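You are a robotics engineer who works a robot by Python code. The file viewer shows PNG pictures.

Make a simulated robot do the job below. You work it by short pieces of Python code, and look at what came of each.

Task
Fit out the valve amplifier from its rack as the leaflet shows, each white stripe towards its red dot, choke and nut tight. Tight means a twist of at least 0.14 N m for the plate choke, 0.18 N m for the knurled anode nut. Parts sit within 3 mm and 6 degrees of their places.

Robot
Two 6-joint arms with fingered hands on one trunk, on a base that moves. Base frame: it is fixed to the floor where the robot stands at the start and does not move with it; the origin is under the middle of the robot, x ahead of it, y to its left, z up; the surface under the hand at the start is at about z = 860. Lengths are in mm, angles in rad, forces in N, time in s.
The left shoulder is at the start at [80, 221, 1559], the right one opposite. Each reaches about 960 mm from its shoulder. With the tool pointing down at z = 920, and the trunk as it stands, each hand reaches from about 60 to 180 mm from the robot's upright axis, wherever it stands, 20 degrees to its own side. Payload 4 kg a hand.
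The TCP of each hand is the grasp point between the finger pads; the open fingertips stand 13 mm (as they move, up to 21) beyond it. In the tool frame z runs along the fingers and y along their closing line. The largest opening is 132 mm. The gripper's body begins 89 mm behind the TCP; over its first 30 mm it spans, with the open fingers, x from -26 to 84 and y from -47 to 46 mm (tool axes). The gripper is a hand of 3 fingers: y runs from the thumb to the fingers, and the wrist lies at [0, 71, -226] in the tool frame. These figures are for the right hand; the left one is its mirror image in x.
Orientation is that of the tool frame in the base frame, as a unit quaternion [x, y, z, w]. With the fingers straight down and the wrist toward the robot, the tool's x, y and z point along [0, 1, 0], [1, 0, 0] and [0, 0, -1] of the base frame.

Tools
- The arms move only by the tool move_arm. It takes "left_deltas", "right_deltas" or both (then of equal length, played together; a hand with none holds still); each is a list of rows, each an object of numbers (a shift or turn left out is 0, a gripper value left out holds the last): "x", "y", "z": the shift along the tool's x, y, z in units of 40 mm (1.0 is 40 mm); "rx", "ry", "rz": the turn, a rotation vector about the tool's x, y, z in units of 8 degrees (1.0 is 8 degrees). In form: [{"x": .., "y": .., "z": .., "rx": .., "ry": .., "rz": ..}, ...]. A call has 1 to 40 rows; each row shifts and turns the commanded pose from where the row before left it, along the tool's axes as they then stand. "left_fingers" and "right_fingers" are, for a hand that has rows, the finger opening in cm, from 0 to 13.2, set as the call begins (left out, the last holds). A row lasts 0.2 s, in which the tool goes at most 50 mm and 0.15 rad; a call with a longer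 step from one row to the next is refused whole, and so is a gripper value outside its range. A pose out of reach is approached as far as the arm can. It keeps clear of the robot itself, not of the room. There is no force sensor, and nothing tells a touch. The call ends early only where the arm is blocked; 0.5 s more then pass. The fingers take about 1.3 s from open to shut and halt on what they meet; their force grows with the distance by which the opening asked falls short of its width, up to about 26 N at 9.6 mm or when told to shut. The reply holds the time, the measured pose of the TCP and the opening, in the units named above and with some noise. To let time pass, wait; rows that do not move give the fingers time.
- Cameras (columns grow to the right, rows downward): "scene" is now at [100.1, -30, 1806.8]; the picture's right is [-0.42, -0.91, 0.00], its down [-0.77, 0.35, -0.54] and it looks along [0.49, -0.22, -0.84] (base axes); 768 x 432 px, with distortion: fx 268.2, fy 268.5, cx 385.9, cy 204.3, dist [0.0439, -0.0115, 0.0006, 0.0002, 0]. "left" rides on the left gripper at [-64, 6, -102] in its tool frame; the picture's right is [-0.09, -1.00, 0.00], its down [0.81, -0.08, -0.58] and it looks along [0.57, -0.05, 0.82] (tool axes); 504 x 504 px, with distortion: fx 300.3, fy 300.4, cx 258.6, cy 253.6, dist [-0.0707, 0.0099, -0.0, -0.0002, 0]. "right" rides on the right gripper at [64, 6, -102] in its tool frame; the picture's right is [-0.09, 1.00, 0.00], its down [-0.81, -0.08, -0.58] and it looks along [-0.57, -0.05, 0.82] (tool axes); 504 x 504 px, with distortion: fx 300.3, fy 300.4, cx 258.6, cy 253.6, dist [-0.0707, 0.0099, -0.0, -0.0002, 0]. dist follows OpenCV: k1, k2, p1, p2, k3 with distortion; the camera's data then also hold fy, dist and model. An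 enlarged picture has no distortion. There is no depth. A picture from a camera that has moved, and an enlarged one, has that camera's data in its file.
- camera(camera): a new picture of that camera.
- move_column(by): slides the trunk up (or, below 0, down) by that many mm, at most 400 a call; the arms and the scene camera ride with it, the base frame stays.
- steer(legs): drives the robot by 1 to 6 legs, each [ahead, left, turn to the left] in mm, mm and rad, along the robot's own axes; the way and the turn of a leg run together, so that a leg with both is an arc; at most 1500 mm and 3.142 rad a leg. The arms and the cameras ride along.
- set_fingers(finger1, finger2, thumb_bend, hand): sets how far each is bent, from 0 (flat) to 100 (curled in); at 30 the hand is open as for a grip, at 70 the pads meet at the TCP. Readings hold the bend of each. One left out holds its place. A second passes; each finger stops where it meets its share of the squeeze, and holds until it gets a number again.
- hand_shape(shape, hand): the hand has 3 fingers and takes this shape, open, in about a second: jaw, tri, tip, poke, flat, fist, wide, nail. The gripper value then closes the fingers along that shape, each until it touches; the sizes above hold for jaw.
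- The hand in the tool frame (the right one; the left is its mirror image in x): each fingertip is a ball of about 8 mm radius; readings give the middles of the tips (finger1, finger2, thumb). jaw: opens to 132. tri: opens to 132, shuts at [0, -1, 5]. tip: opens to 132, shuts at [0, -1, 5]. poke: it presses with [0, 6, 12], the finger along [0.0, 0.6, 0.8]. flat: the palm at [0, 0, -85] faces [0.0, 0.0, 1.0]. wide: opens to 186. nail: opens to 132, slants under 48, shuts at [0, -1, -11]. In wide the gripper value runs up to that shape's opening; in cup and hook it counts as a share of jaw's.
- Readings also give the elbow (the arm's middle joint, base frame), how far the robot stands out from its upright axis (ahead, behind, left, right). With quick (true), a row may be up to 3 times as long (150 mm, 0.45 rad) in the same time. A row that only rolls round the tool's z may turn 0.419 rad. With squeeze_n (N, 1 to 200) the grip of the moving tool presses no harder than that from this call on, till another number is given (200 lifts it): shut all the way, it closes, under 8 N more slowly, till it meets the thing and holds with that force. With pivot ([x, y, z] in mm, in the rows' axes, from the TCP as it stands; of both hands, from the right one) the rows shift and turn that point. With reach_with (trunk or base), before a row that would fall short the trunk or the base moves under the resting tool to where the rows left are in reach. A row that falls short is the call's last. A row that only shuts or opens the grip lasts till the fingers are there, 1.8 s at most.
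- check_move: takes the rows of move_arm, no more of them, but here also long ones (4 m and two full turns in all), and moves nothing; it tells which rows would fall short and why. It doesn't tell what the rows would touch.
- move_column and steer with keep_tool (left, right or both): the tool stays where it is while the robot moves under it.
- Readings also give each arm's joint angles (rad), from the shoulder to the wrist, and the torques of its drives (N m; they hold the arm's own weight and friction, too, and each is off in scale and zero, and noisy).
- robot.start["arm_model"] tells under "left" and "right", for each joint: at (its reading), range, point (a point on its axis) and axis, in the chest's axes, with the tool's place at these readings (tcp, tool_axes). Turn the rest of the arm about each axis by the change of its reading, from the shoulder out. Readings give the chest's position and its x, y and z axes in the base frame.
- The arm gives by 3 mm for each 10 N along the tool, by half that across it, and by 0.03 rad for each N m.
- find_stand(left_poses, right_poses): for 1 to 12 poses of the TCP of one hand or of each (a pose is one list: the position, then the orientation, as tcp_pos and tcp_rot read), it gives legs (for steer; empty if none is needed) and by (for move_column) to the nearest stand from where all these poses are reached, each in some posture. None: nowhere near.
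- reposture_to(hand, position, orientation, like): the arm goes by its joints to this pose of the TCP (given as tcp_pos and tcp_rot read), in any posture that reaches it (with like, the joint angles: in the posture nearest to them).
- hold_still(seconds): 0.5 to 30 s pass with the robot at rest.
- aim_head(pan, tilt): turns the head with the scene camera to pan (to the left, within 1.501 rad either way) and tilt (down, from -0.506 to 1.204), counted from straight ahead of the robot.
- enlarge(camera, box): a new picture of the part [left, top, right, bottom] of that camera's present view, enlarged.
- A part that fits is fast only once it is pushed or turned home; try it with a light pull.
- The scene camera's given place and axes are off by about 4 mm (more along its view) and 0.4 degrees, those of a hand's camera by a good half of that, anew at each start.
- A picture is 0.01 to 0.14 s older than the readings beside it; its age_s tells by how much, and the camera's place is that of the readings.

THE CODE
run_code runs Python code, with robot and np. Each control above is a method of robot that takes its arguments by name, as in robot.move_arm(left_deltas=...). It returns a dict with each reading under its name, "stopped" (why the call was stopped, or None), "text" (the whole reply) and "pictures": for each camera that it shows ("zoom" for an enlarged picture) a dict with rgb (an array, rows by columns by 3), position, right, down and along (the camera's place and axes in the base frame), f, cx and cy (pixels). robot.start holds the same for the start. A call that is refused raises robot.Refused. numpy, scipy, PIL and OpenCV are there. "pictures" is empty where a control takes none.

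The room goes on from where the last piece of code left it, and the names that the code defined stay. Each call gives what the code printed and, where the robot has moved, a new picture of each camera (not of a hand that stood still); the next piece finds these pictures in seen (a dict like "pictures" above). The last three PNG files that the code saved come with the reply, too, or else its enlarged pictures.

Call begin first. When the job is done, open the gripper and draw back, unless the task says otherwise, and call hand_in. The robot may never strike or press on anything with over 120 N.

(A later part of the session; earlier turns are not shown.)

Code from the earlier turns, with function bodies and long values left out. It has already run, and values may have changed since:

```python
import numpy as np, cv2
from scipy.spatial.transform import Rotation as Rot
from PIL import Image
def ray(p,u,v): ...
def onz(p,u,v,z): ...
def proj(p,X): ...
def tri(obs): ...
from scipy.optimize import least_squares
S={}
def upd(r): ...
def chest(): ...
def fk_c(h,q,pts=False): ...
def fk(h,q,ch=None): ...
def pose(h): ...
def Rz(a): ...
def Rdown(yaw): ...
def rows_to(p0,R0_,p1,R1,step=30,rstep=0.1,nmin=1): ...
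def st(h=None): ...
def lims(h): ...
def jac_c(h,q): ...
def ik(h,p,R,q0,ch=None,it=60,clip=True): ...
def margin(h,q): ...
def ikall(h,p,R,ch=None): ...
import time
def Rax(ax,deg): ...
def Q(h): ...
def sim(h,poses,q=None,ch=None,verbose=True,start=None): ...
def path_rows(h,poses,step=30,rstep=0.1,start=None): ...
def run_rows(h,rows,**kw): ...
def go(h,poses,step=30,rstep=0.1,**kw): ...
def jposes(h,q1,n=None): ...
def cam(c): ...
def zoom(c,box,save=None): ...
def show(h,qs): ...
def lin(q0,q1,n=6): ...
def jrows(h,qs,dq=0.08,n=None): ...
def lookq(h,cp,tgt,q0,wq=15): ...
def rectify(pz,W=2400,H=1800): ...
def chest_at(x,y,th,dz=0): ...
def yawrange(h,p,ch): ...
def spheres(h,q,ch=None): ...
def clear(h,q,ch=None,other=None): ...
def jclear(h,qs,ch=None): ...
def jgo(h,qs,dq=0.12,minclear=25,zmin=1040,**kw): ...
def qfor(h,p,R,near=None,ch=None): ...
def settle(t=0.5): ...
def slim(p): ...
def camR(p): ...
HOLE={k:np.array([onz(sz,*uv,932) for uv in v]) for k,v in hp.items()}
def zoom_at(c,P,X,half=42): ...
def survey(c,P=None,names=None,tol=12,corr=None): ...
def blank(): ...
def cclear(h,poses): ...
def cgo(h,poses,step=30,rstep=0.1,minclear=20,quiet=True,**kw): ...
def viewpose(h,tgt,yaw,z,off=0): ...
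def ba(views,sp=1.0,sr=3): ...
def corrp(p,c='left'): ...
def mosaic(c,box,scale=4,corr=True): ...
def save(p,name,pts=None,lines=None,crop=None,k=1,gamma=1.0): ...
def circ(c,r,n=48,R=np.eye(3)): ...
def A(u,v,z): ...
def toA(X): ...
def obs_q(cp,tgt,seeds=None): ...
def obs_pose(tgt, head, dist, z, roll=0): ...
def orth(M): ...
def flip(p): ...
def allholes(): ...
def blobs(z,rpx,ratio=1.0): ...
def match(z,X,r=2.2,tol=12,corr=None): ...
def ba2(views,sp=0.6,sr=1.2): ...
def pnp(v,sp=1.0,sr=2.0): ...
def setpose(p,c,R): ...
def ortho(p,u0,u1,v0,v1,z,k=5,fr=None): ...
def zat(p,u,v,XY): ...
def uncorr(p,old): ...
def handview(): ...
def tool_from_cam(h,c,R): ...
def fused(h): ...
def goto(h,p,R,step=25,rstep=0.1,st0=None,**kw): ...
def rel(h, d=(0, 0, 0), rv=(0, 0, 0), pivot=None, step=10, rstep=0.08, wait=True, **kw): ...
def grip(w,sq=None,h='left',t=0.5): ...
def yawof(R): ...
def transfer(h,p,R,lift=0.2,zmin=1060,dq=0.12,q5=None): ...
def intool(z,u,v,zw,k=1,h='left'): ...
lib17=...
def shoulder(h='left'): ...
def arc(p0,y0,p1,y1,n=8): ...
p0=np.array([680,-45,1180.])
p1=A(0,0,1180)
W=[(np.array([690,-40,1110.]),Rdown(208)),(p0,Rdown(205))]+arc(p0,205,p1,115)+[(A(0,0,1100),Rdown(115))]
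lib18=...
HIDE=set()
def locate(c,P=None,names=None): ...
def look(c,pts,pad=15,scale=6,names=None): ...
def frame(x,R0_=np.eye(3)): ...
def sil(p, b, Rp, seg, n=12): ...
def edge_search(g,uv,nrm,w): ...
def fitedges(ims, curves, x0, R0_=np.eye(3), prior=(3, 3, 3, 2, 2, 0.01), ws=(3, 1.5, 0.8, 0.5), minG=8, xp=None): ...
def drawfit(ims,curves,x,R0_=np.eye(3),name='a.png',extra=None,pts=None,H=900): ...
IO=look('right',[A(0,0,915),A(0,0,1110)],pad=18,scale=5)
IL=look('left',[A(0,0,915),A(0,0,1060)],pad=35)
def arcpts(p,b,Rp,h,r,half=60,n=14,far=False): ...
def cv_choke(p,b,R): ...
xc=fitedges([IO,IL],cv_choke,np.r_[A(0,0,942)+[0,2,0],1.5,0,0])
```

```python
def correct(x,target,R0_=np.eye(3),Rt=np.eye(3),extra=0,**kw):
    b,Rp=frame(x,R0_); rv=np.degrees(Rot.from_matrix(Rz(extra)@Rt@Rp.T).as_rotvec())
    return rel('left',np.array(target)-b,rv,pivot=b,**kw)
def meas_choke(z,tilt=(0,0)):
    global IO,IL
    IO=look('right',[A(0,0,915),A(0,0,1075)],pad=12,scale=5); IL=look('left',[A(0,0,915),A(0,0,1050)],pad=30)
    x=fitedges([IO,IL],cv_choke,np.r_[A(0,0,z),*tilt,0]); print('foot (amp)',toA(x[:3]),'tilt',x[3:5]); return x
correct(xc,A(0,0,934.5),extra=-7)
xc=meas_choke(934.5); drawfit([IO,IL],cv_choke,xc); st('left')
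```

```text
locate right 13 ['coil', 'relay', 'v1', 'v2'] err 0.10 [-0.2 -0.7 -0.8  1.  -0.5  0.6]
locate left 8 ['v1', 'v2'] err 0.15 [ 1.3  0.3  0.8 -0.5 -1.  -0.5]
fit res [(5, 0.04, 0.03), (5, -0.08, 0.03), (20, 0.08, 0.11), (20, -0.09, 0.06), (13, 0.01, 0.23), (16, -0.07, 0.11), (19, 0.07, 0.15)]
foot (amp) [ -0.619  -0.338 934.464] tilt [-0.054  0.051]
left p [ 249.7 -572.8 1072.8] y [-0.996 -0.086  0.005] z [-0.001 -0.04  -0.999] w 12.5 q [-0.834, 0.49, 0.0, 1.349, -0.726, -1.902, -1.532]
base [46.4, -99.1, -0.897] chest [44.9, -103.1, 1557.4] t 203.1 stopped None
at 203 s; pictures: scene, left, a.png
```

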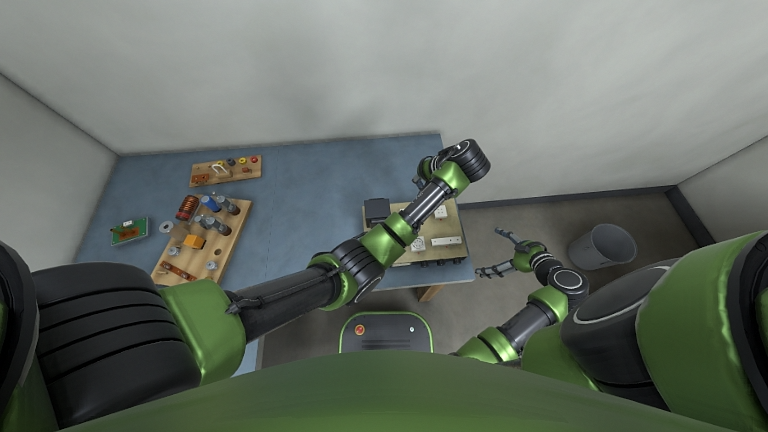

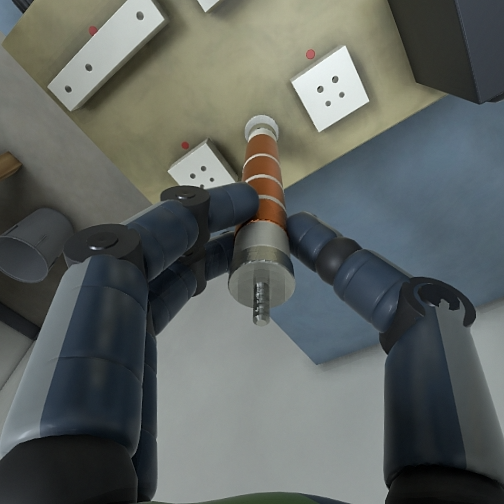

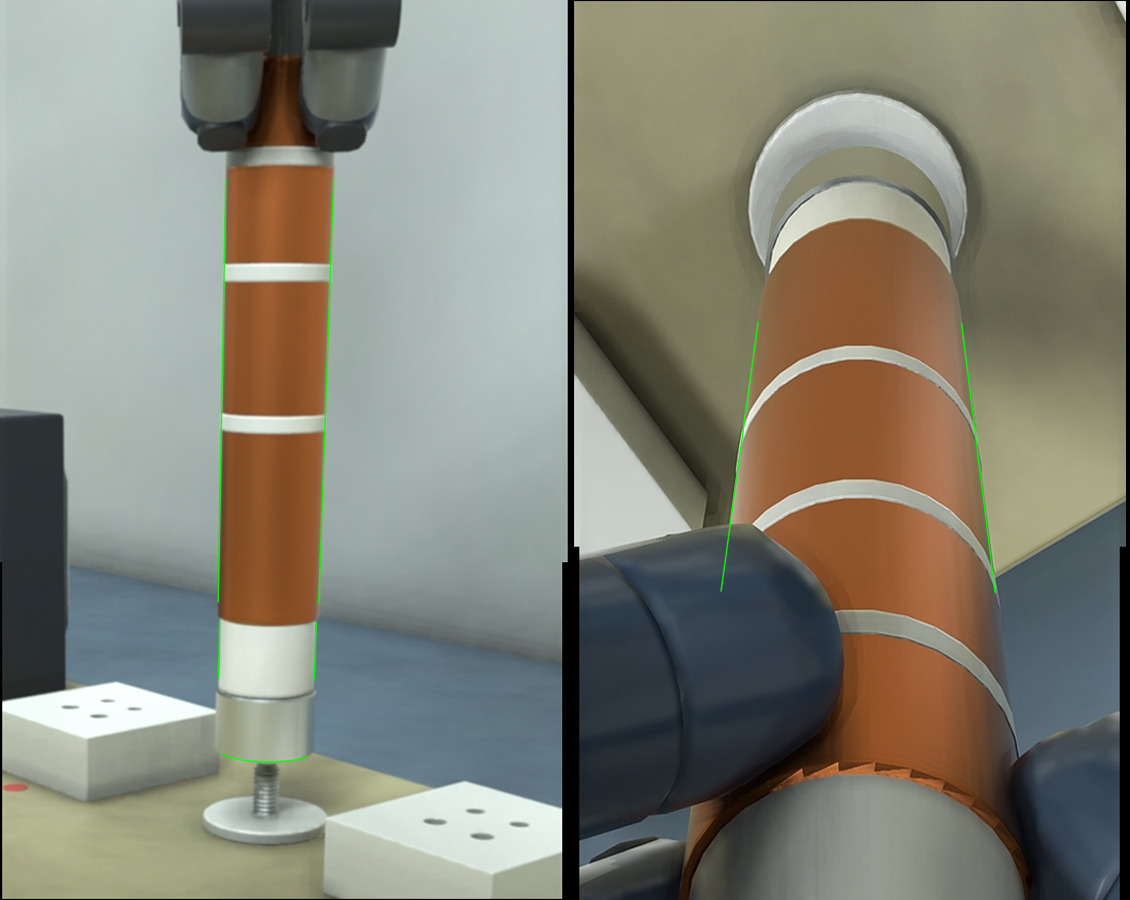

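```python
def tq(n=6,h='left'):
    return np.mean([robot.hold_still(seconds=0.5)[h+'_joint torques'] for i in range(n)],0)
correct(xc,A(0,0,932.5)); xc=meas_choke(932.5); T0=tq(); print(T0)
correct(xc,A(0,0,929.5)); xc=meas_choke(930); print(tq()-T0,pose('left')[0])
rel('left',[0,0,-2.5]); xc=meas_choke(xc[2]-1.2); print(tq()-T0,pose('left')[0],S['left_fingertips'])
drawfit([IO,IL],cv_choke,xc)
```

```text
locate right 15 ['cap', 'coil', 'relay', 'v1', 'v2'] err 0.13 [-0.2 -0.5 -0.8  0.9 -0.7  0.4]
locate left 8 ['v1', 'v2'] err 0.03 [ 0.1  0.2  0.1  0.4 -0.1 -0.7]
fit res [(5, 0.02, 0.03), (5, -0.1, 0.02), (20, 0.08, 0.11), (20, -0.09, 0.07), (13, 0.01, 0.2), (16, -0.05, 0.1), (20, 0.07, 0.15)]
foot (amp) [  0.684   0.417 932.922] tilt [-0.027  0.009]
[-2.468 19.115  0.633  5.33  -0.923 -0.205 -0.182]
locate right 12 ['cap', 'coil', 'relay', 'v2'] err 0.20 [-0.3 -0.5 -0.6  1.  -0.4  0.2]
locate left 7 ['v1', 'v2'] err 0.03 [-0.3  0.5  1.4  0.4  0.2 -1. ]
fit res [(5, 0.01, 0.03), (5, -0.05, 0.04), (20, 0.08, 0.11), (20, -0.09, 0.07), (14, 0.01, 0.19), (16, -0.07, 0.1), (18, 0.1, 0.14)]
foot (amp) [ -0.347  -0.367 928.857] tilt [0.    0.051]
[ 0.047 -0.07  -0.107  0.008  0.01  -0.043 -0.023] [ 249.9 -572.6 1067.1]
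locate right 12 ['cap', 'coil', 'relay', 'v2'] err 0.09 [-0.2 -0.5 -0.7  0.9 -0.5  0.2]
locate left 7 ['v1', 'v2'] err 0.02 [-0.  -0.1  1.4 -0.4  0.1  0. ]
fit res [(5, 0.03, 0.02), (5, -0.07, 0.04), (20, 0.07, 0.11), (20, -0.1, 0.07), (14, -0.03, 0.18), (16, -0.07, 0.1), (19, 0.1, 0.13)]
foot (amp) [ -0.061   0.083 926.143] tilt [-0.039  0.041]
[ 0.067 -0.058 -0.247  0.185 -0.007 -0.032  0.007] [ 249.6 -572.  1065.9] [[-11.6, 11.9, 3.5], [11.8, 14.0, 4.6], [-0.6, -14.8, 3.7]]
at 216 s; pictures: scene, left, a.png
```

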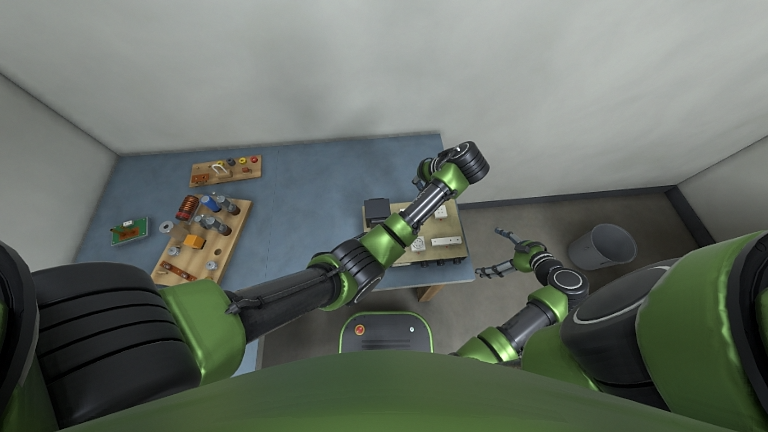

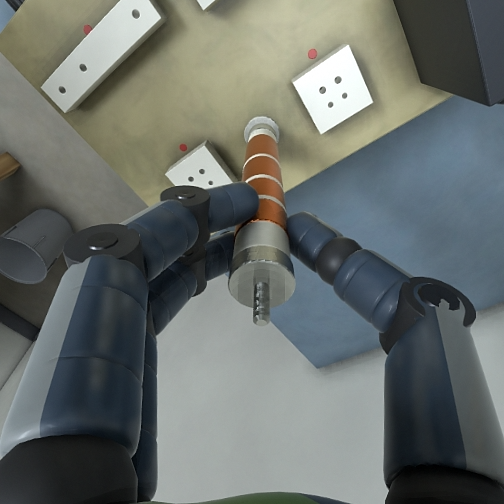

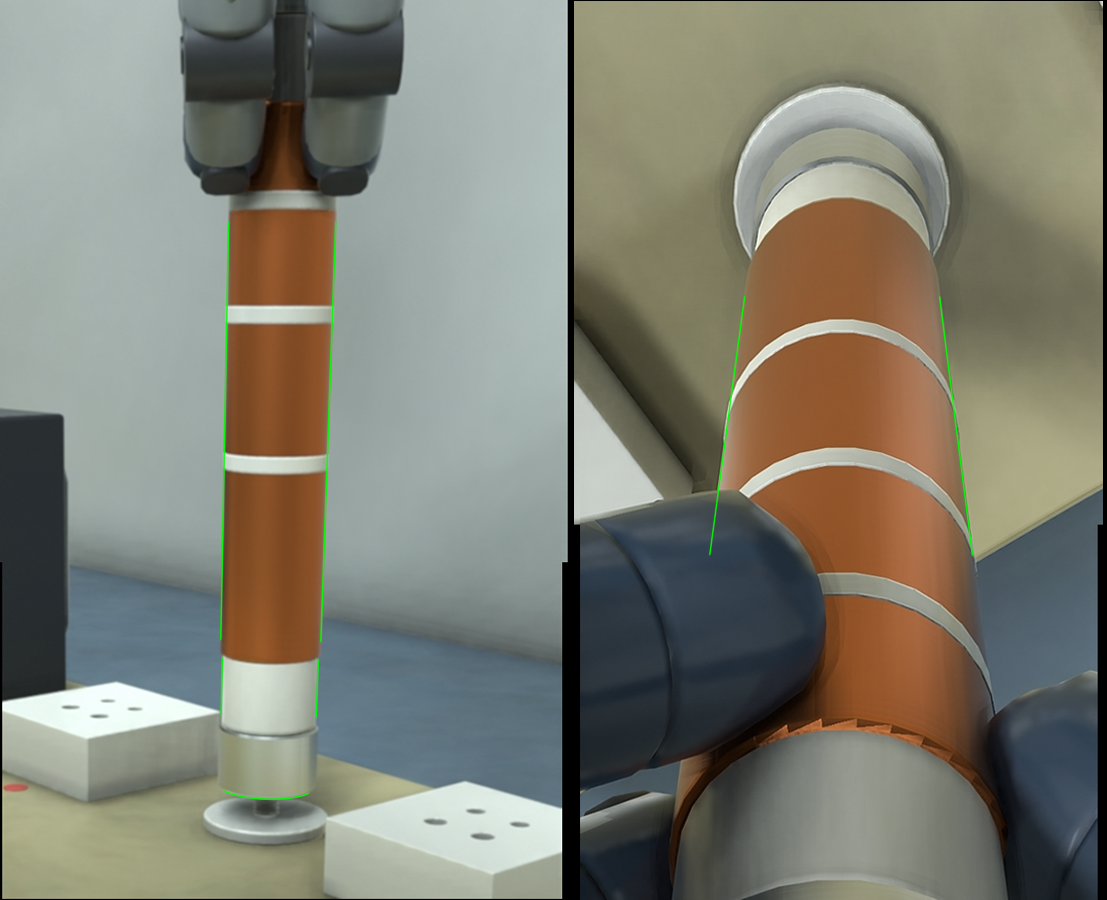

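```python
for i in range(3):
    z0=xc[2]; rel('left',[0,0,-2]); xc=meas_choke(xc[2]-1); print(tq()-T0,pose('left')[0],S['left_fingertips'])
    if z0-xc[2]<0.8: break
drawfit([IO,IL],cv_choke,xc)
```

```text
locate right 15 ['cap', 'coil', 'relay', 'v1', 'v2'] err 0.21 [-0.2 -0.5 -0.7  1.  -0.6  0.4]
locate left 7 ['v1', 'v2'] err 0.02 [-0.5 -0.1 -0.2  0.   0.5 -0.1]
fit res [(5, 0.02, 0.03), (5, -0.07, 0.02), (20, 0.08, 0.11), (20, -0.11, 0.06), (14, -0.01, 0.18), (16, -0.08, 0.11), (19, 0.08, 0.13)]
foot (amp) [ -0.358  -0.193 924.839] tilt [-0.183  0.067]
[ 0.08  -0.023 -0.208  0.223  0.    -0.022  0.   ] [ 249.3 -572.7 1063.7] [[-11.6, 11.9, 3.5], [11.8, 14.0, 4.6], [-0.6, -14.8, 3.7]]
locate right 16 ['cap', 'coil', 'relay', 'v1', 'v2'] err 0.26 [-0.2 -0.5 -0.7  1.  -0.5  0.5]
locate left 7 ['v1', 'v2'] err 0.03 [0.1 0.6 0.2 0.6 0.2 0.1]
fit res [(5, 0.02, 0.01), (5, -0.09, 0.05), (20, 0.08, 0.1), (20, -0.1, 0.07), (14, -0.01, 0.09), (16, -0.08, 0.11), (19, 0.08, 0.13)]
foot (amp) [ -0.018  -0.085 923.864] tilt [-0.041  0.027]
[ 0.367 -2.885 -0.167 -1.265  0.078 -0.448 -0.205] [ 249.4 -573.5 1062.1] [[-11.6, 11.9, 3.5], [11.8, 14.0, 4.6], [-0.6, -14.8, 3.7]]
locate right 16 ['cap', 'coil', 'relay', 'v1', 'v2'] err 0.25 [-0.3 -0.5 -0.7  1.1 -0.6  0.3]
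locate left 7 ['v1', 'v2'] err 0.02 [0.1 0.6 0.1 0.5 0.1 0.1]
fit res [(5, 0.02, 0.02), (5, -0.07, 0.04), (20, 0.07, 0.11), (20, -0.1, 0.07), (14, -0.01, 0.11), (16, -0.07, 0.1), (19, 0.09, 0.13)]
foot (amp) [  0.022  -0.079 923.832] tilt [0.008 0.038]
[ 0.087 -4.2   -0.087 -2.39   0.468  0.003 -0.003] [ 249.7 -572.1 1061.9] [[-11.6, 11.9, 3.5], [11.8, 14.0, 4.6], [-0.6, -14.8, 3.7]]
at 228 s; pictures: scene, left, a.png
```

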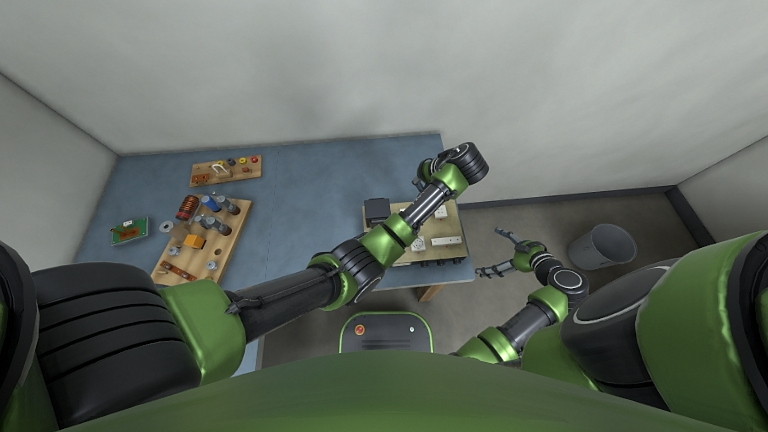

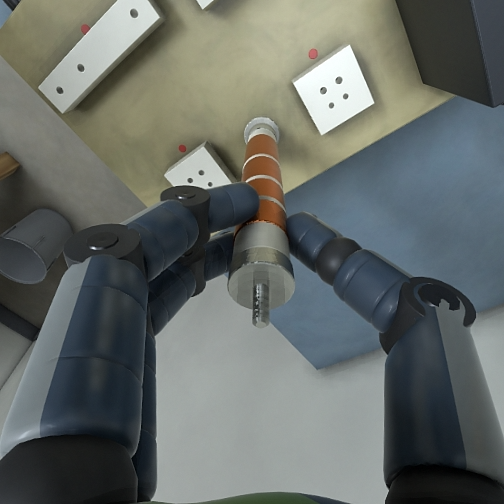

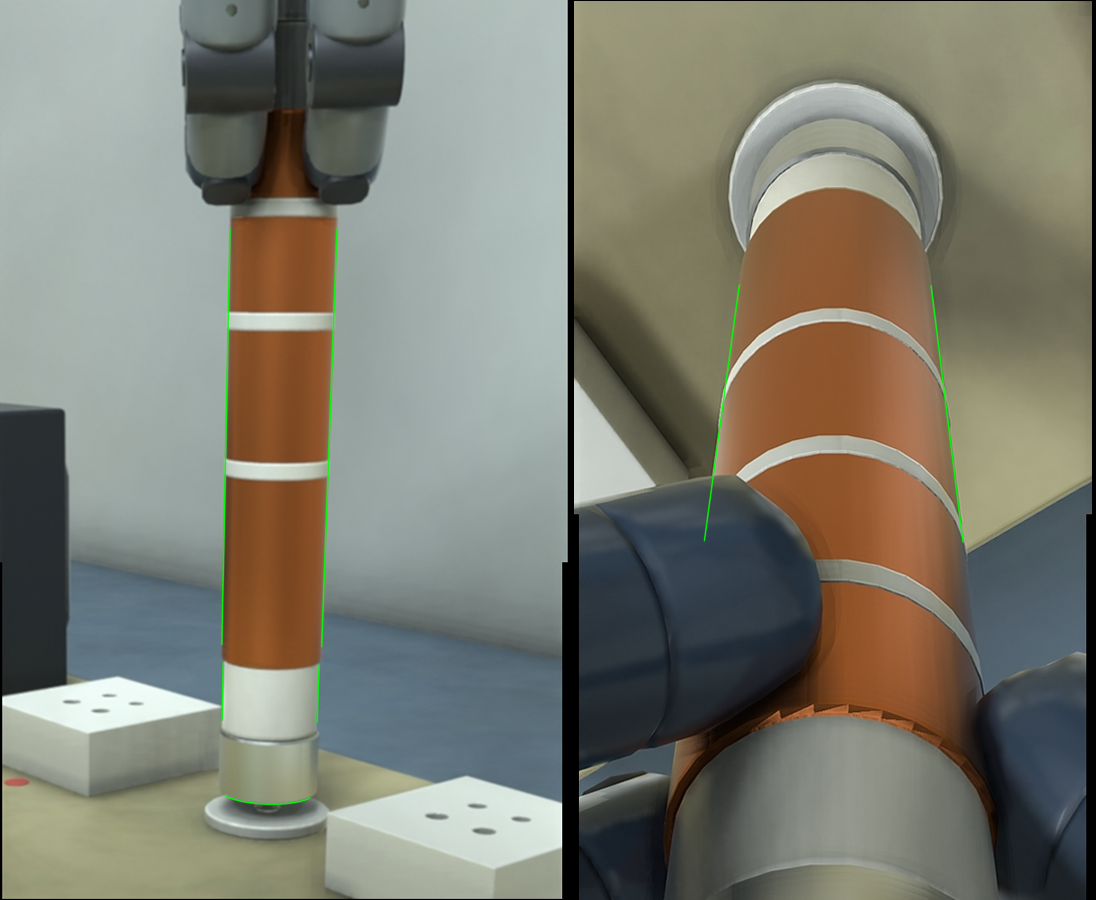

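```python
lib19=r'''
def best(h='left'):
    P,c,R=locate(h); return tool_from_cam(h,c,R)
def rel(h,d=(0,0,0),rv=(0,0,0),pivot=None,step=10,rstep=0.08,wait=True,st0=None,**kw):
    p0,Ra=st0 or pose(h); pv=p0 if pivot is None else np.array(pivot,float)
    n=int(max(1,np.ceil(np.linalg.norm(d)/step),np.ceil(np.radians(np.linalg.norm(rv))/rstep))); rows=[]; pa,Rb=p0,Ra
    for i in range(1,n+1):
        Ri=Rot.from_rotvec(np.radians(rv)*i/n).as_matrix(); pi=pv+Ri@(p0-pv)+np.array(d,float)*i/n
        rows+=rows_to(pa,Rb,pi,Ri@Ra,1e9,1e9); pa,Rb=pi,Ri@Ra
    r=run_rows(h,rows,**kw); stp=r['stopped']
    if wait: settle()
    return stp
'''
open('lib19.py','w').write(lib19); exec(lib19)
B=tool_from_cam('left',IL['c'],IL['R']); print(B[0],yawof(B[1]))
rel('left',[0,0,0.8],[0,0,-80],pivot=A(0,0,1060),st0=B,rstep=0.06); st('left')
xc=meas_choke(xc[2]-0.3); print(tq(),S['left_fingertips'])
drawfit([IO,IL],cv_choke,xc)
```

```text
[ 249.499 -571.76  1061.985] -175.0901461199977
left p [ 250.8 -575.  1061.9] y [-0.256  0.967  0.011] z [-0.036  0.001 -0.999] w 13.4 q [-0.731, 0.3, 0.0, 1.606, -0.183, -1.237, -2.815]
base [46.4, -99.1, -0.897] chest [46.1, -101.3, 1558.5] t 233.9 stopped None
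locate right 15 ['cap', 'coil', 'relay', 'v1', 'v2'] err 0.15 [-0.3 -0.5 -0.6  1.2 -0.5  0.4]
locate left 14 ['relay', 'small', 'v1', 'v2'] err 0.28 [-0.4  2.   0.8 -2.5 -0.5  0.5]
fit res [(5, 0.0, 0.01), (5, -0.09, 0.05), (20, 0.09, 0.1), (20, -0.11, 0.07), (14, -0.03, 0.09), (16, -0.04, 0.08), (20, -0.01, 0.13)]
foot (amp) [ -0.122  -0.017 923.573] tilt [ 0.058 -0.175]
[-2.165 13.083  0.608  3.745 -0.495  0.06  -0.272] [[-11.6, 11.9, 3.5], [11.8, 14.0, 4.6], [0.8, -15.1, 3.1]]
at 237 s; pictures: scene, left, a.png
```

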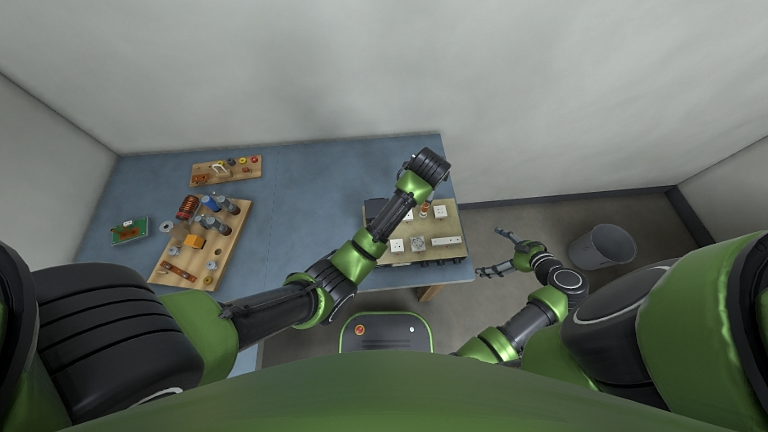

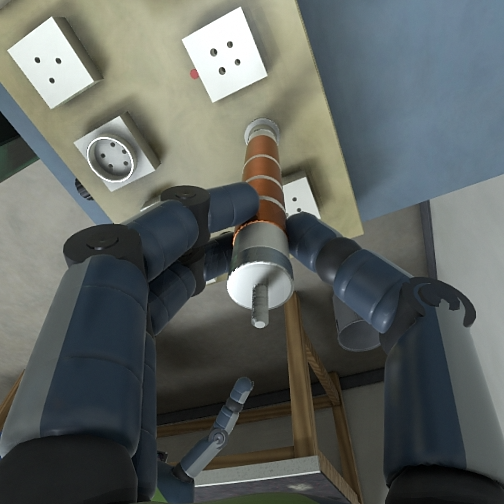

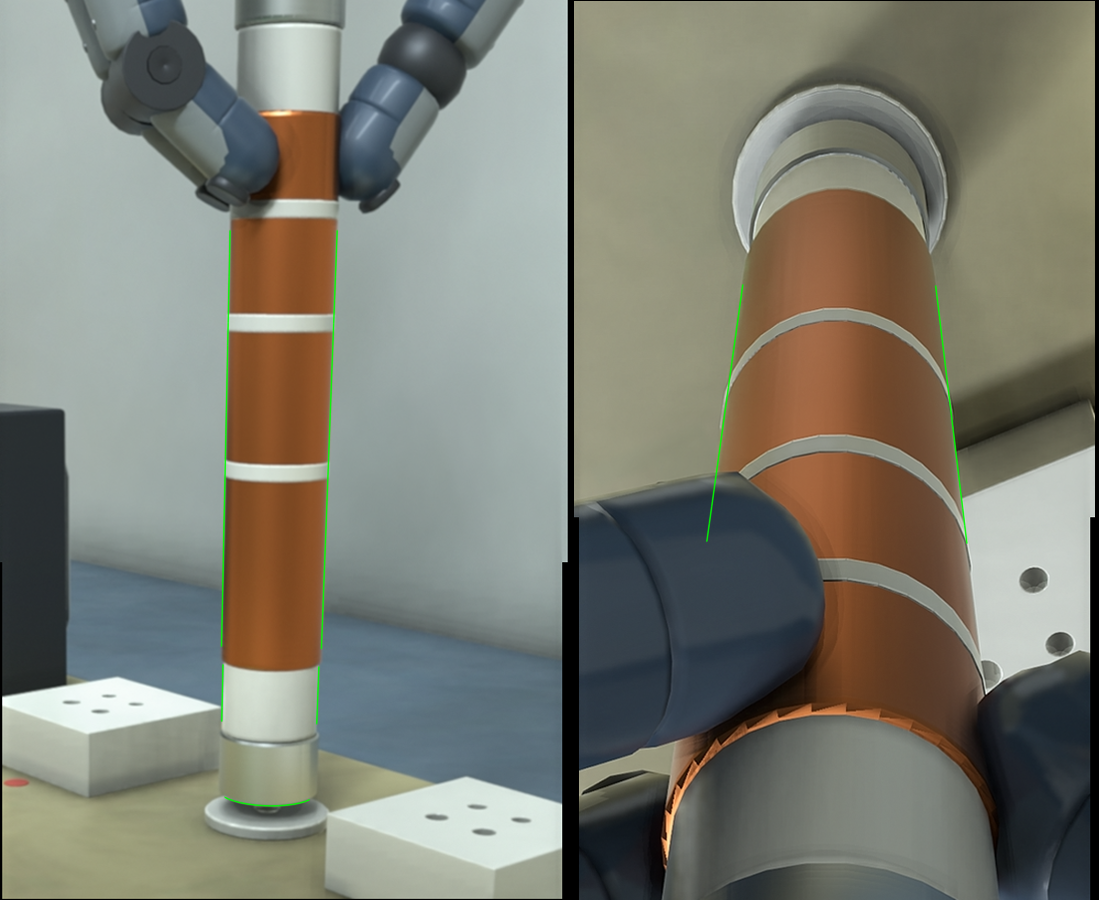

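```python
T1=tq(); rel('left',[0,0,3.5]); xc=meas_choke(xc[2]); print(tq()-T1,pose('left')[0]); blank()
```

```text
locate right 15 ['cap', 'coil', 'relay', 'v1', 'v2'] err 0.23 [-0.2 -0.5 -0.7  1.  -0.8  0.5]
locate left 14 ['relay', 'small', 'v1', 'v2'] err 0.27 [-0.3  0.6  0.7 -2.4 -1.2  0. ]
fit res [(5, 0.01, 0.01), (5, -0.1, 0.04), (20, 0.08, 0.1), (20, -0.11, 0.07), (14, -0.03, 0.08), (16, -0.04, 0.09), (20, -0.0, 0.14)]
foot (amp) [ -0.166  -0.008 923.611] tilt [ 0.061 -0.18 ]
[ 0.823  4.413  0.037  2.668 -0.463  0.688 -0.08 ] [ 251.  -575.2 1062.3]
at 244 s; pictures: scene, blank.png
```

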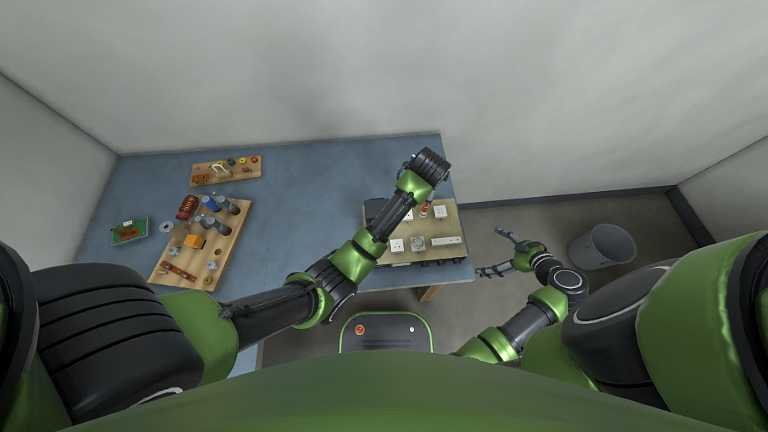

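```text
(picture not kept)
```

```python
rel('left',[0,0,-1.3]); grip(34)
AX=A(0,0,0)
def axispose(yaw,z,off=2.5,ax=None):
    R=Rdown(yaw); ax=AX if ax is None else ax; return np.r_[ax[:2],z]-off*R[:,1],R
goto('left',*axispose(105,1045),st0=best())
for y in (195,200,205): print(y,cclear('left',[axispose(y,1045)]))
print(cclear('left',[axispose(98,1045)]))
def foot_z(z):
    I=look('right',[A(0,0,915),A(0,0,950)],pad=12,scale=6)
    x=fitedges([I],lambda p,b,R:[*sil(p,b,R,(16,29,10.4),5),arcpts(p,b,R,14.0,10.6,50)],np.r_[A(0,0,z),0,0,0],prior=(0.05,0.05,3,.01,.01,.01),ws=(1,0.5)); return x[2],I
zf,I=foot_z(923.6); print(zf); save(I,'a.png',k=2,lines=[circ(A(0,0,zf+14),10.6),circ(A(0,0,919.3),14)])
```

```text
grip 34.8 [[-12.9, 25.2, 5.2], [12.4, 24.3, 4.8], [-0.7, -26.2, 3.6]] [60.0, 60.0, 59.0]
locate left 13 ['relay', 'small', 'v1', 'v2'] err 0.18 [-0.2  0.5  0.4 -1.7 -1.1 -1.7]
195 {'leaf': 304, 'wall': 326, 'z': 1023, 'arm': 141, 'err': np.float64(0.0), 'margin': 0.07}
200 {'leaf': 304, 'wall': 326, 'z': 1023, 'arm': 141, 'err': np.float64(0.0), 'margin': 0.03}
205 {'leaf': 304, 'wall': 326, 'z': 1023, 'arm': 142, 'err': np.float64(4.0), 'margin': 0.0}
{'leaf': 298, 'wall': 341, 'z': 1023, 'arm': 165, 'err': np.float64(0.0), 'margin': 0.07}
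locate right 15 ['cap', 'coil', 'relay', 'v1', 'v2'] err 0.14 [-0.3 -0.5 -0.6  1.3 -0.4  0.3]
fit res [(5, 0.01, 0.08), (5, 0.03, 0.03), (14, -0.01, 0.04)]
924.2306678203058
at 248 s; pictures: scene, left, a.png
```

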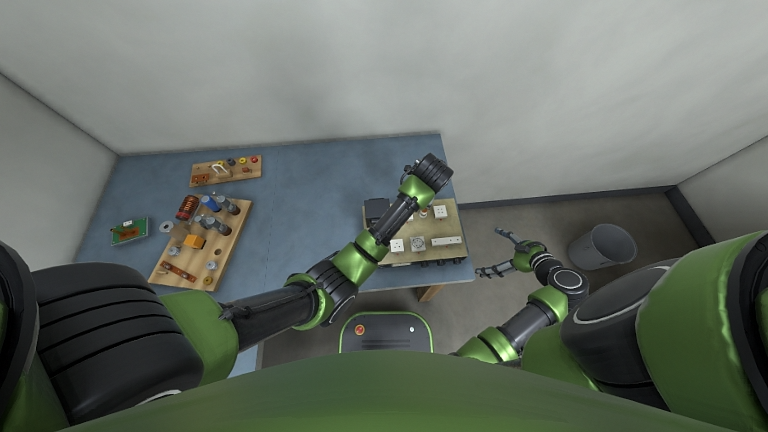

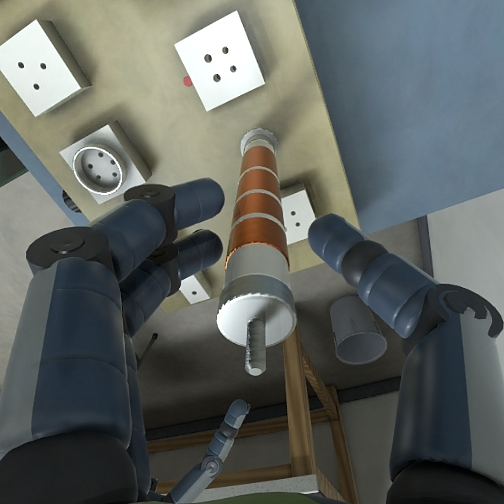

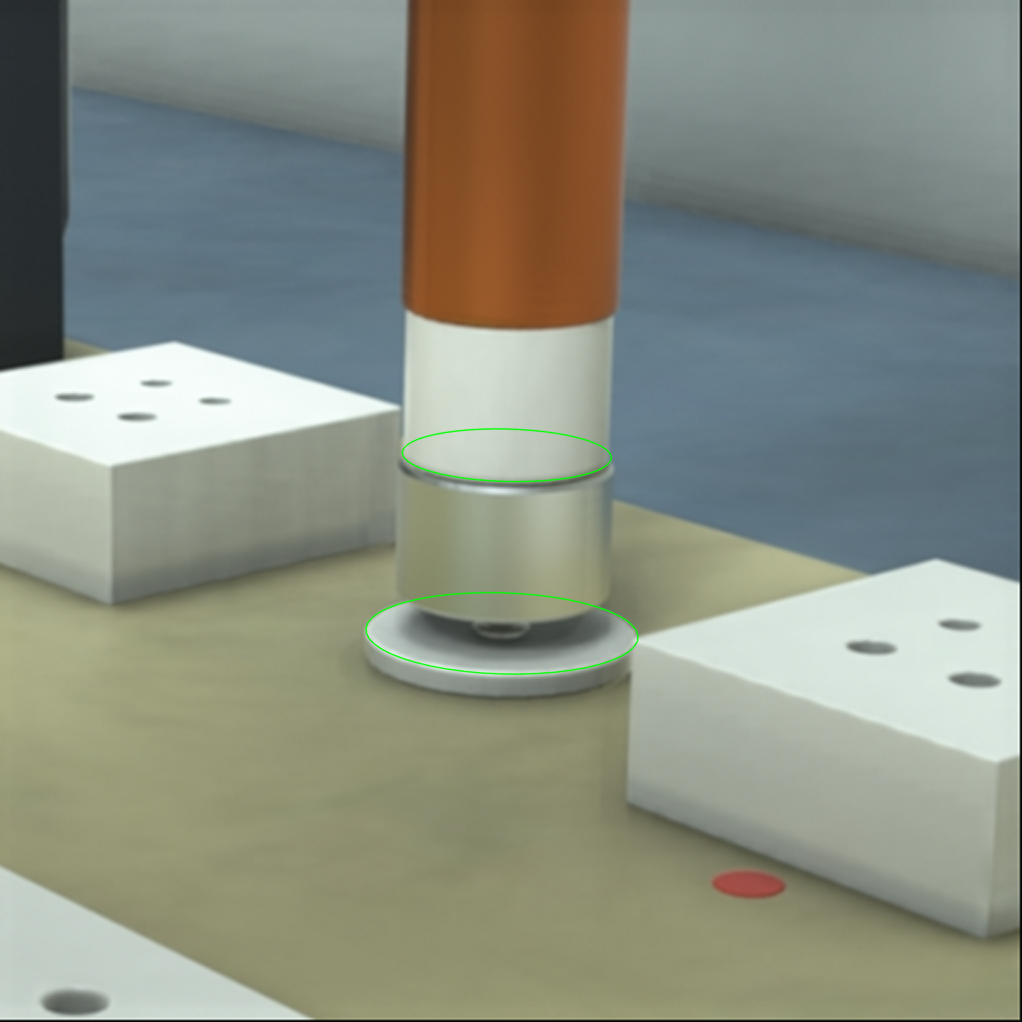

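```python
import io,contextlib
@contextlib.contextmanager
def hush():
    with contextlib.redirect_stdout(io.StringIO()): yield
def stroke(z,y0=195,y1=100,sq=12,dz=-0.3,off=2.5,openw=34,release=True):
    with hush():
        B=best(); cur=yawof(B[1])%360
        rel('left',[0,0,0],[0,0,y0-cur],pivot=np.r_[AX[:2],z],st0=B,rstep=0.14)
        goto('left',*axispose(y0,z,off),st0=best())
        grip(0,sq=sq,t=0.8); f0=(S['left_grip_width'],S['left_fingertips']); B=best()
        s_=rel('left',[0,0,dz],[0,0,y1-y0],pivot=np.r_[AX[:2],z],st0=B,rstep=0.08); f1=S['left_fingertips']; t_=tq(4)
        if release: grip(openw)
    print('stroke',f0,'->',f1,s_,t_.round(2))
for i in range(4):
    stroke(1045)
    with hush(): zf,I=foot_z(zf-0.3)
    print('marker z',round(zf,2))
save(I,'a.png',k=1.5)
```

```text
stroke (14.5, [[-12.2, 14.8, 5.1], [12.3, 14.1, 4.6], [0.2, -14.9, 3.7]]) -> [[-12.2, 14.8, 5.1], [12.3, 14.1, 4.6], [0.2, -14.9, 3.7]] None [-3.2  16.95  0.47  6.08 -0.17  0.84 -0.06]
marker z 924.01
stroke (12.9, [[-11.9, 16.2, 5.5], [12.4, 13.3, 5.5], [0.0, -14.5, 4.5]]) -> [[-11.9, 16.2, 5.5], [10.8, 13.8, 5.6], [-0.2, -14.6, 4.4]] None [-1.25 16.75  0.78  6.3  -1.12  0.62 -0.45]
marker z 923.73
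stroke (14.1, [[-12.6, 14.4, 5.6], [11.4, 14.1, 4.6], [-0.6, -14.1, 2.9]]) -> [[-12.6, 14.4, 5.6], [11.3, 15.2, 3.7], [0.0, -13.9, 4.3]] None [-1.44 16.74  0.32  6.39 -1.01  0.75 -0.4 ]
marker z 923.46
stroke (14.1, [[-12.0, 12.6, 4.4], [11.4, 14.3, 5.5], [0.7, -15.0, 4.5]]) -> [[-11.9, 14.2, 4.7], [11.4, 14.3, 5.5], [0.0, -13.9, 3.1]] None [-0.91 17.58  0.7   6.61 -1.27  1.05 -0.44]
marker z 923.2
at 312 s; pictures: scene, left, a.png
```

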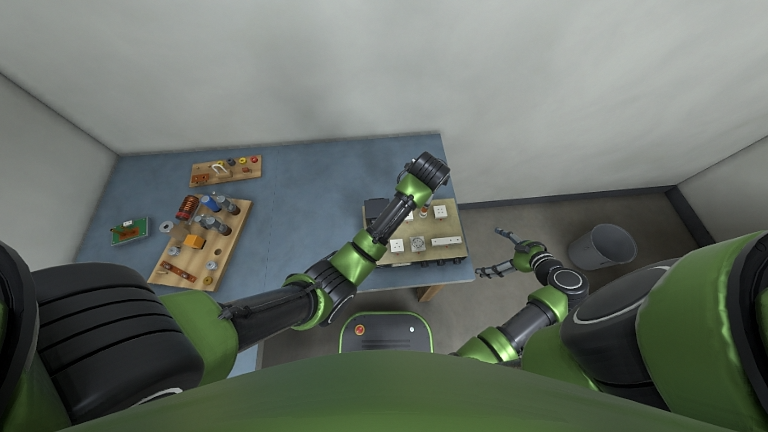

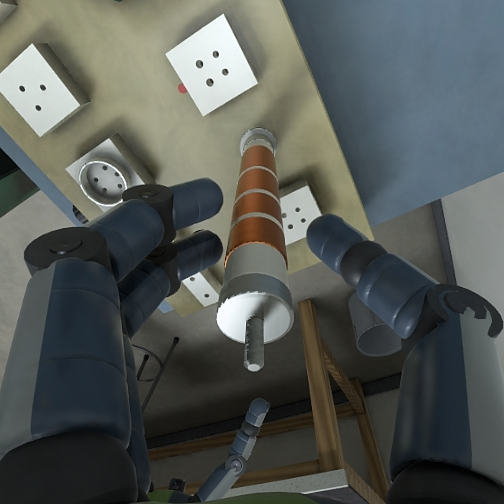

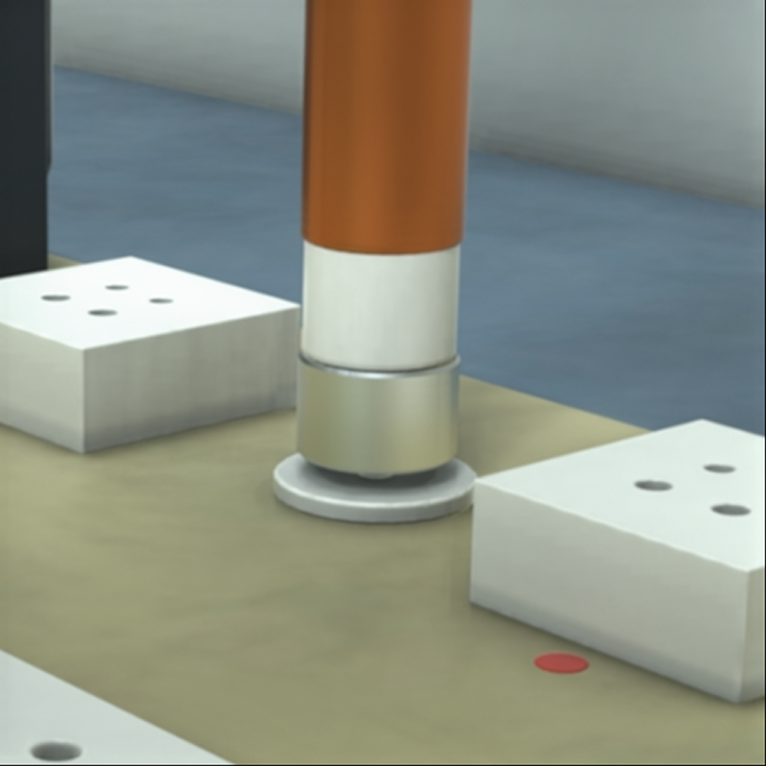

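```python
t=time.time()
for i in range(7):
    z0=zf; stroke(1045)
    with hush(): zf,I=foot_z(zf-0.2)
    print('marker z',round(zf,2))
    if z0-zf<0.15: break
save(I,'a.png',k=1.2); print(time.time()-t)
```

```text
stroke (13.8, [[-11.8, 14.3, 5.0], [12.3, 13.8, 5.3], [-0.5, -14.8, 3.8]]) -> [[-11.8, 14.3, 5.0], [12.3, 13.8, 5.3], [-0.5, -14.8, 3.8]] None [-2.16 15.98  0.34  5.77 -0.61  0.41 -0.29]
marker z 922.94
stroke (13.7, [[-11.9, 15.0, 5.4], [12.2, 13.1, 5.0], [0.4, -13.8, 4.7]]) -> [[-11.9, 15.0, 5.4], [12.2, 13.1, 5.0], [-0.2, -14.4, 3.9]] None [-0.99 18.55  0.59  7.41 -1.21  1.12 -0.46]
marker z 922.71
stroke (14.8, [[-12.4, 16.2, 5.0], [11.0, 13.6, 4.3], [0.1, -14.8, 3.8]]) -> [[-12.4, 16.2, 5.0], [11.0, 13.6, 4.3], [0.1, -13.2, 3.5]] None [-0.87 16.64  0.43  5.98 -1.32  0.75 -0.52]
marker z 922.45
stroke (14.2, [[-12.3, 14.4, 5.2], [11.7, 14.6, 5.5], [-0.1, -16.0, 2.8]]) -> [[-12.3, 14.4, 5.2], [11.7, 14.6, 5.5], [0.5, -14.7, 3.1]] None [-1.26 17.23  0.57  6.37 -1.05  0.86 -0.37]
marker z 922.18
stroke (13.2, [[-11.6, 14.7, 4.8], [12.4, 12.6, 5.5], [0.5, -15.7, 4.1]]) -> [[-12.4, 15.2, 5.8], [12.4, 12.6, 5.5], [-0.2, -15.2, 3.1]] None [-1.16 16.51  0.51  6.04 -1.24  0.82 -0.42]
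marker z 921.92
stroke (13.7, [[-11.9, 14.7, 5.0], [11.9, 13.2, 4.8], [-0.6, -14.8, 4.5]]) -> [[-11.9, 14.7, 5.0], [12.3, 13.0, 5.2], [-0.6, -14.8, 4.5]] None [-1.22 16.62  0.57  6.2  -1.1   0.72 -0.44]
marker z 921.65
stroke (14.9, [[-12.8, 13.9, 4.8], [11.0, 12.7, 5.0], [0.3, -14.7, 3.7]]) -> [[-12.7, 15.8, 4.9], [11.6, 13.2, 5.0], [-0.1, -14.3, 3.9]] None [-1.86 16.38  0.64  6.51 -0.81  0.53 -0.34]
marker z 921.4
217.07882475852966
at 425 s; pictures: scene, a.png
```

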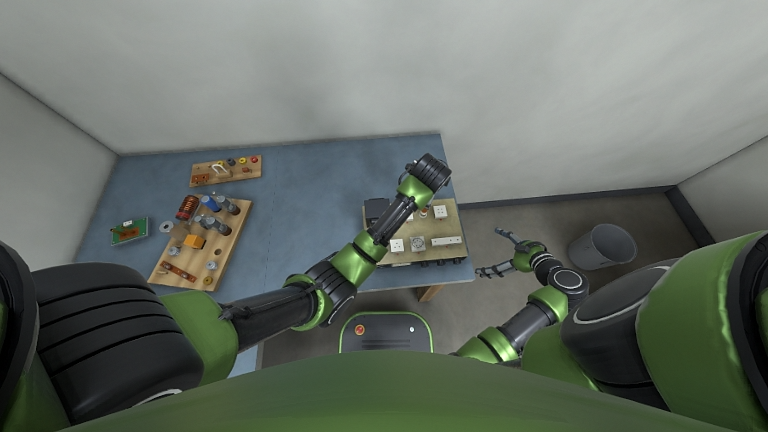

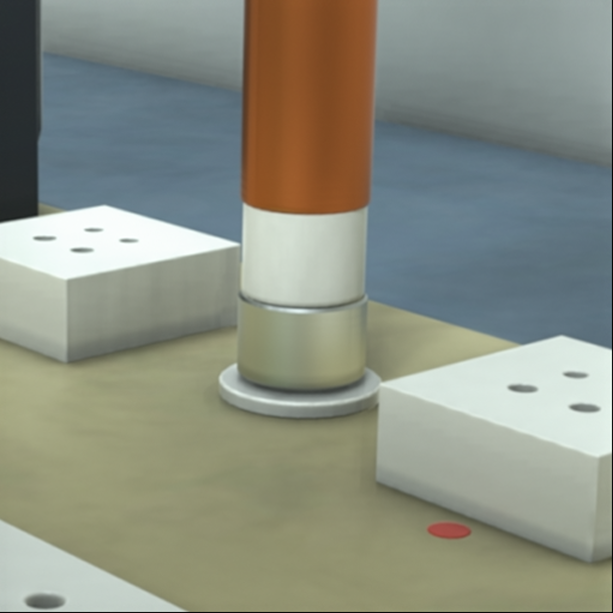

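```python
def twist_w(h='left',tip=(0,2.5,5)):
    q=Q(h); T,R,J=jac_c(h,q); Aw=J[3:,3:]; P=fk_c(h,q,True)[2]; r=T+R@np.array(tip)-P[5]; r/=np.linalg.norm(r)
    return np.linalg.solve(Aw,r)/(r@R[:,2])   # twist about tool z = w . tau_wrist
w=twist_w(); print(w)
past=np.array([[-0.17,0.84,-0.06],[-1.12,0.62,-0.45],[-1.01,0.75,-0.4],[-1.27,1.05,-0.44],[-0.61,0.41,-0.29],[-1.21,1.12,-0.46],[-1.32,0.75,-0.52],[-1.05,0.86,-0.37],[-1.24,0.82,-0.42],[-1.1,0.72,-0.44],[-0.81,0.53,-0.34]])
print(past@w,(past@w).mean(),(past@w).std()); TW0=(past@w).mean()
def stroke(z,y0=195,y1=100,sq=12,dz=-0.3,off=2.5,openw=34,release=True,n=8):
    with hush():
        B=best(); cur=yawof(B[1])%360
        rel('left',[0,0,0],[0,0,y0-cur],pivot=np.r_[AX[:2],z],st0=B,rstep=0.14)
        goto('left',*axispose(y0,z,off),st0=best())
        grip(0,sq=sq,t=0.8); f0=S['left_grip_width']; B=best()
        s_=rel('left',[0,0,dz],[0,0,y1-y0],pivot=np.r_[AX[:2],z],st0=B,rstep=0.08); f1=S['left_fingertips']; t_=tq(n); tw=t_[4:]@twist_w()
        if release: grip(openw)
    print('stroke',f0,'->',f1,s_,t_[4:].round(2),'twist %.3f'%(tw-TW0))
for i in range(7):
    z0=zf; stroke(1045)
    with hush(): zf,I=foot_z(zf-0.2)
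    print('marker z',round(zf,2))
    if z0-zf<0.15: break
save(I,'a.png',k=1.2)
```

```text
[ 0.435  0.107 -1.123]
[0.083 0.084 0.089 0.053 0.104 0.109 0.089 0.05  0.019 0.092 0.086] 0.07787925748135077 0.025346746122264428
stroke 13.9 -> [[-11.7, 15.0, 5.9], [12.3, 14.2, 4.9], [0.2, -15.0, 4.3]] None [-0.89  0.71 -0.36] twist 0.019
marker z 921.17
stroke 13.9 -> [[-11.8, 15.0, 5.7], [11.9, 14.0, 5.2], [0.1, -15.6, 3.2]] None [-0.5   0.46 -0.21] twist -0.014
marker z 920.89
stroke 13.7 -> [[-12.3, 15.6, 5.2], [12.0, 13.6, 5.0], [-0.2, -14.8, 4.1]] None [-0.68  0.4  -0.3 ] twist -0.001
marker z 920.64
stroke 12.2 -> [[-11.8, 17.6, 5.7], [12.2, 9.6, 3.8], [-0.1, -13.9, 3.9]] None [-2.04  0.31 -1.02] twist 0.210
marker z 920.51
at 497 s; pictures: scene, a.png
```

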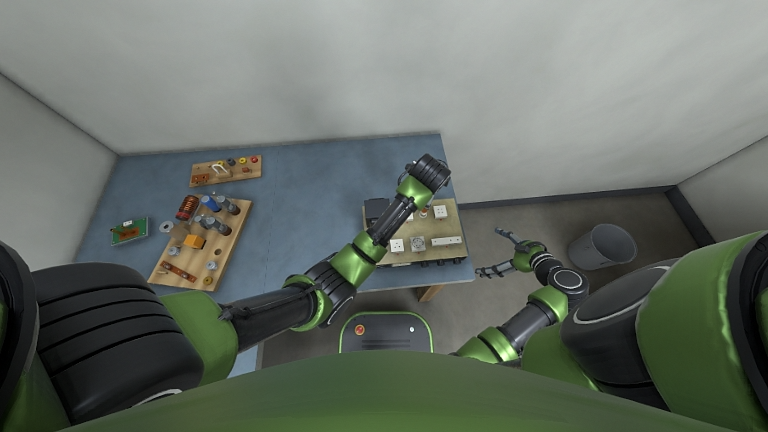

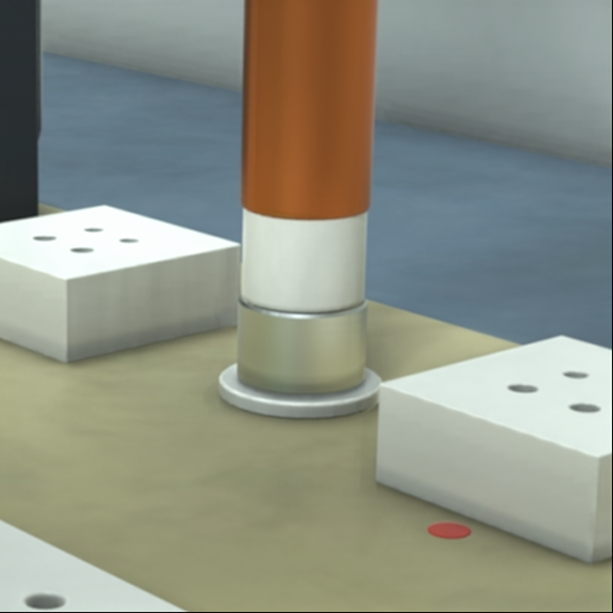

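```python
stroke(1045,y0=122,y1=100,sq=15,dz=0,n=16)
with hush(): zf,I=foot_z(zf)
print('marker z',round(zf,2)); print('amp check:'); P,c,R=locate('right')
xc=meas_choke(919.9); drawfit([IO,IL],cv_choke,xc)
```

```text
stroke 14.2 -> [[-12.5, 15.3, 6.2], [11.2, 11.0, 3.9], [0.4, -14.9, 2.0]] None [-1.67  0.66 -0.81] twist 0.174
marker z 920.51
amp check:
locate right 16 ['cap', 'coil', 'relay', 'v1', 'v2'] err 0.09 [-0.3 -0.5 -0.7  1.2 -0.5  0.3]
locate right 16 ['cap', 'coil', 'relay', 'v1', 'v2'] err 0.10 [-0.3 -0.5 -0.7  1.2 -0.6  0.3]
locate left 17 ['coil', 'relay', 'small', 'v1', 'v2'] err 0.26 [-0.2  0.8  1.8 -3.   0.8 -0.5]
fit res [(5, -0.03, 0.02), (5, -0.09, 0.03), (20, 0.07, 0.06), (20, -0.12, 0.06), (14, 0.0, 0.1), (20, -0.07, 0.16), (20, 0.01, 0.11)]
foot (amp) [  0.043  -0.15  918.704] tilt [0.024 0.067]
at 514 s; pictures: scene, a.png
```

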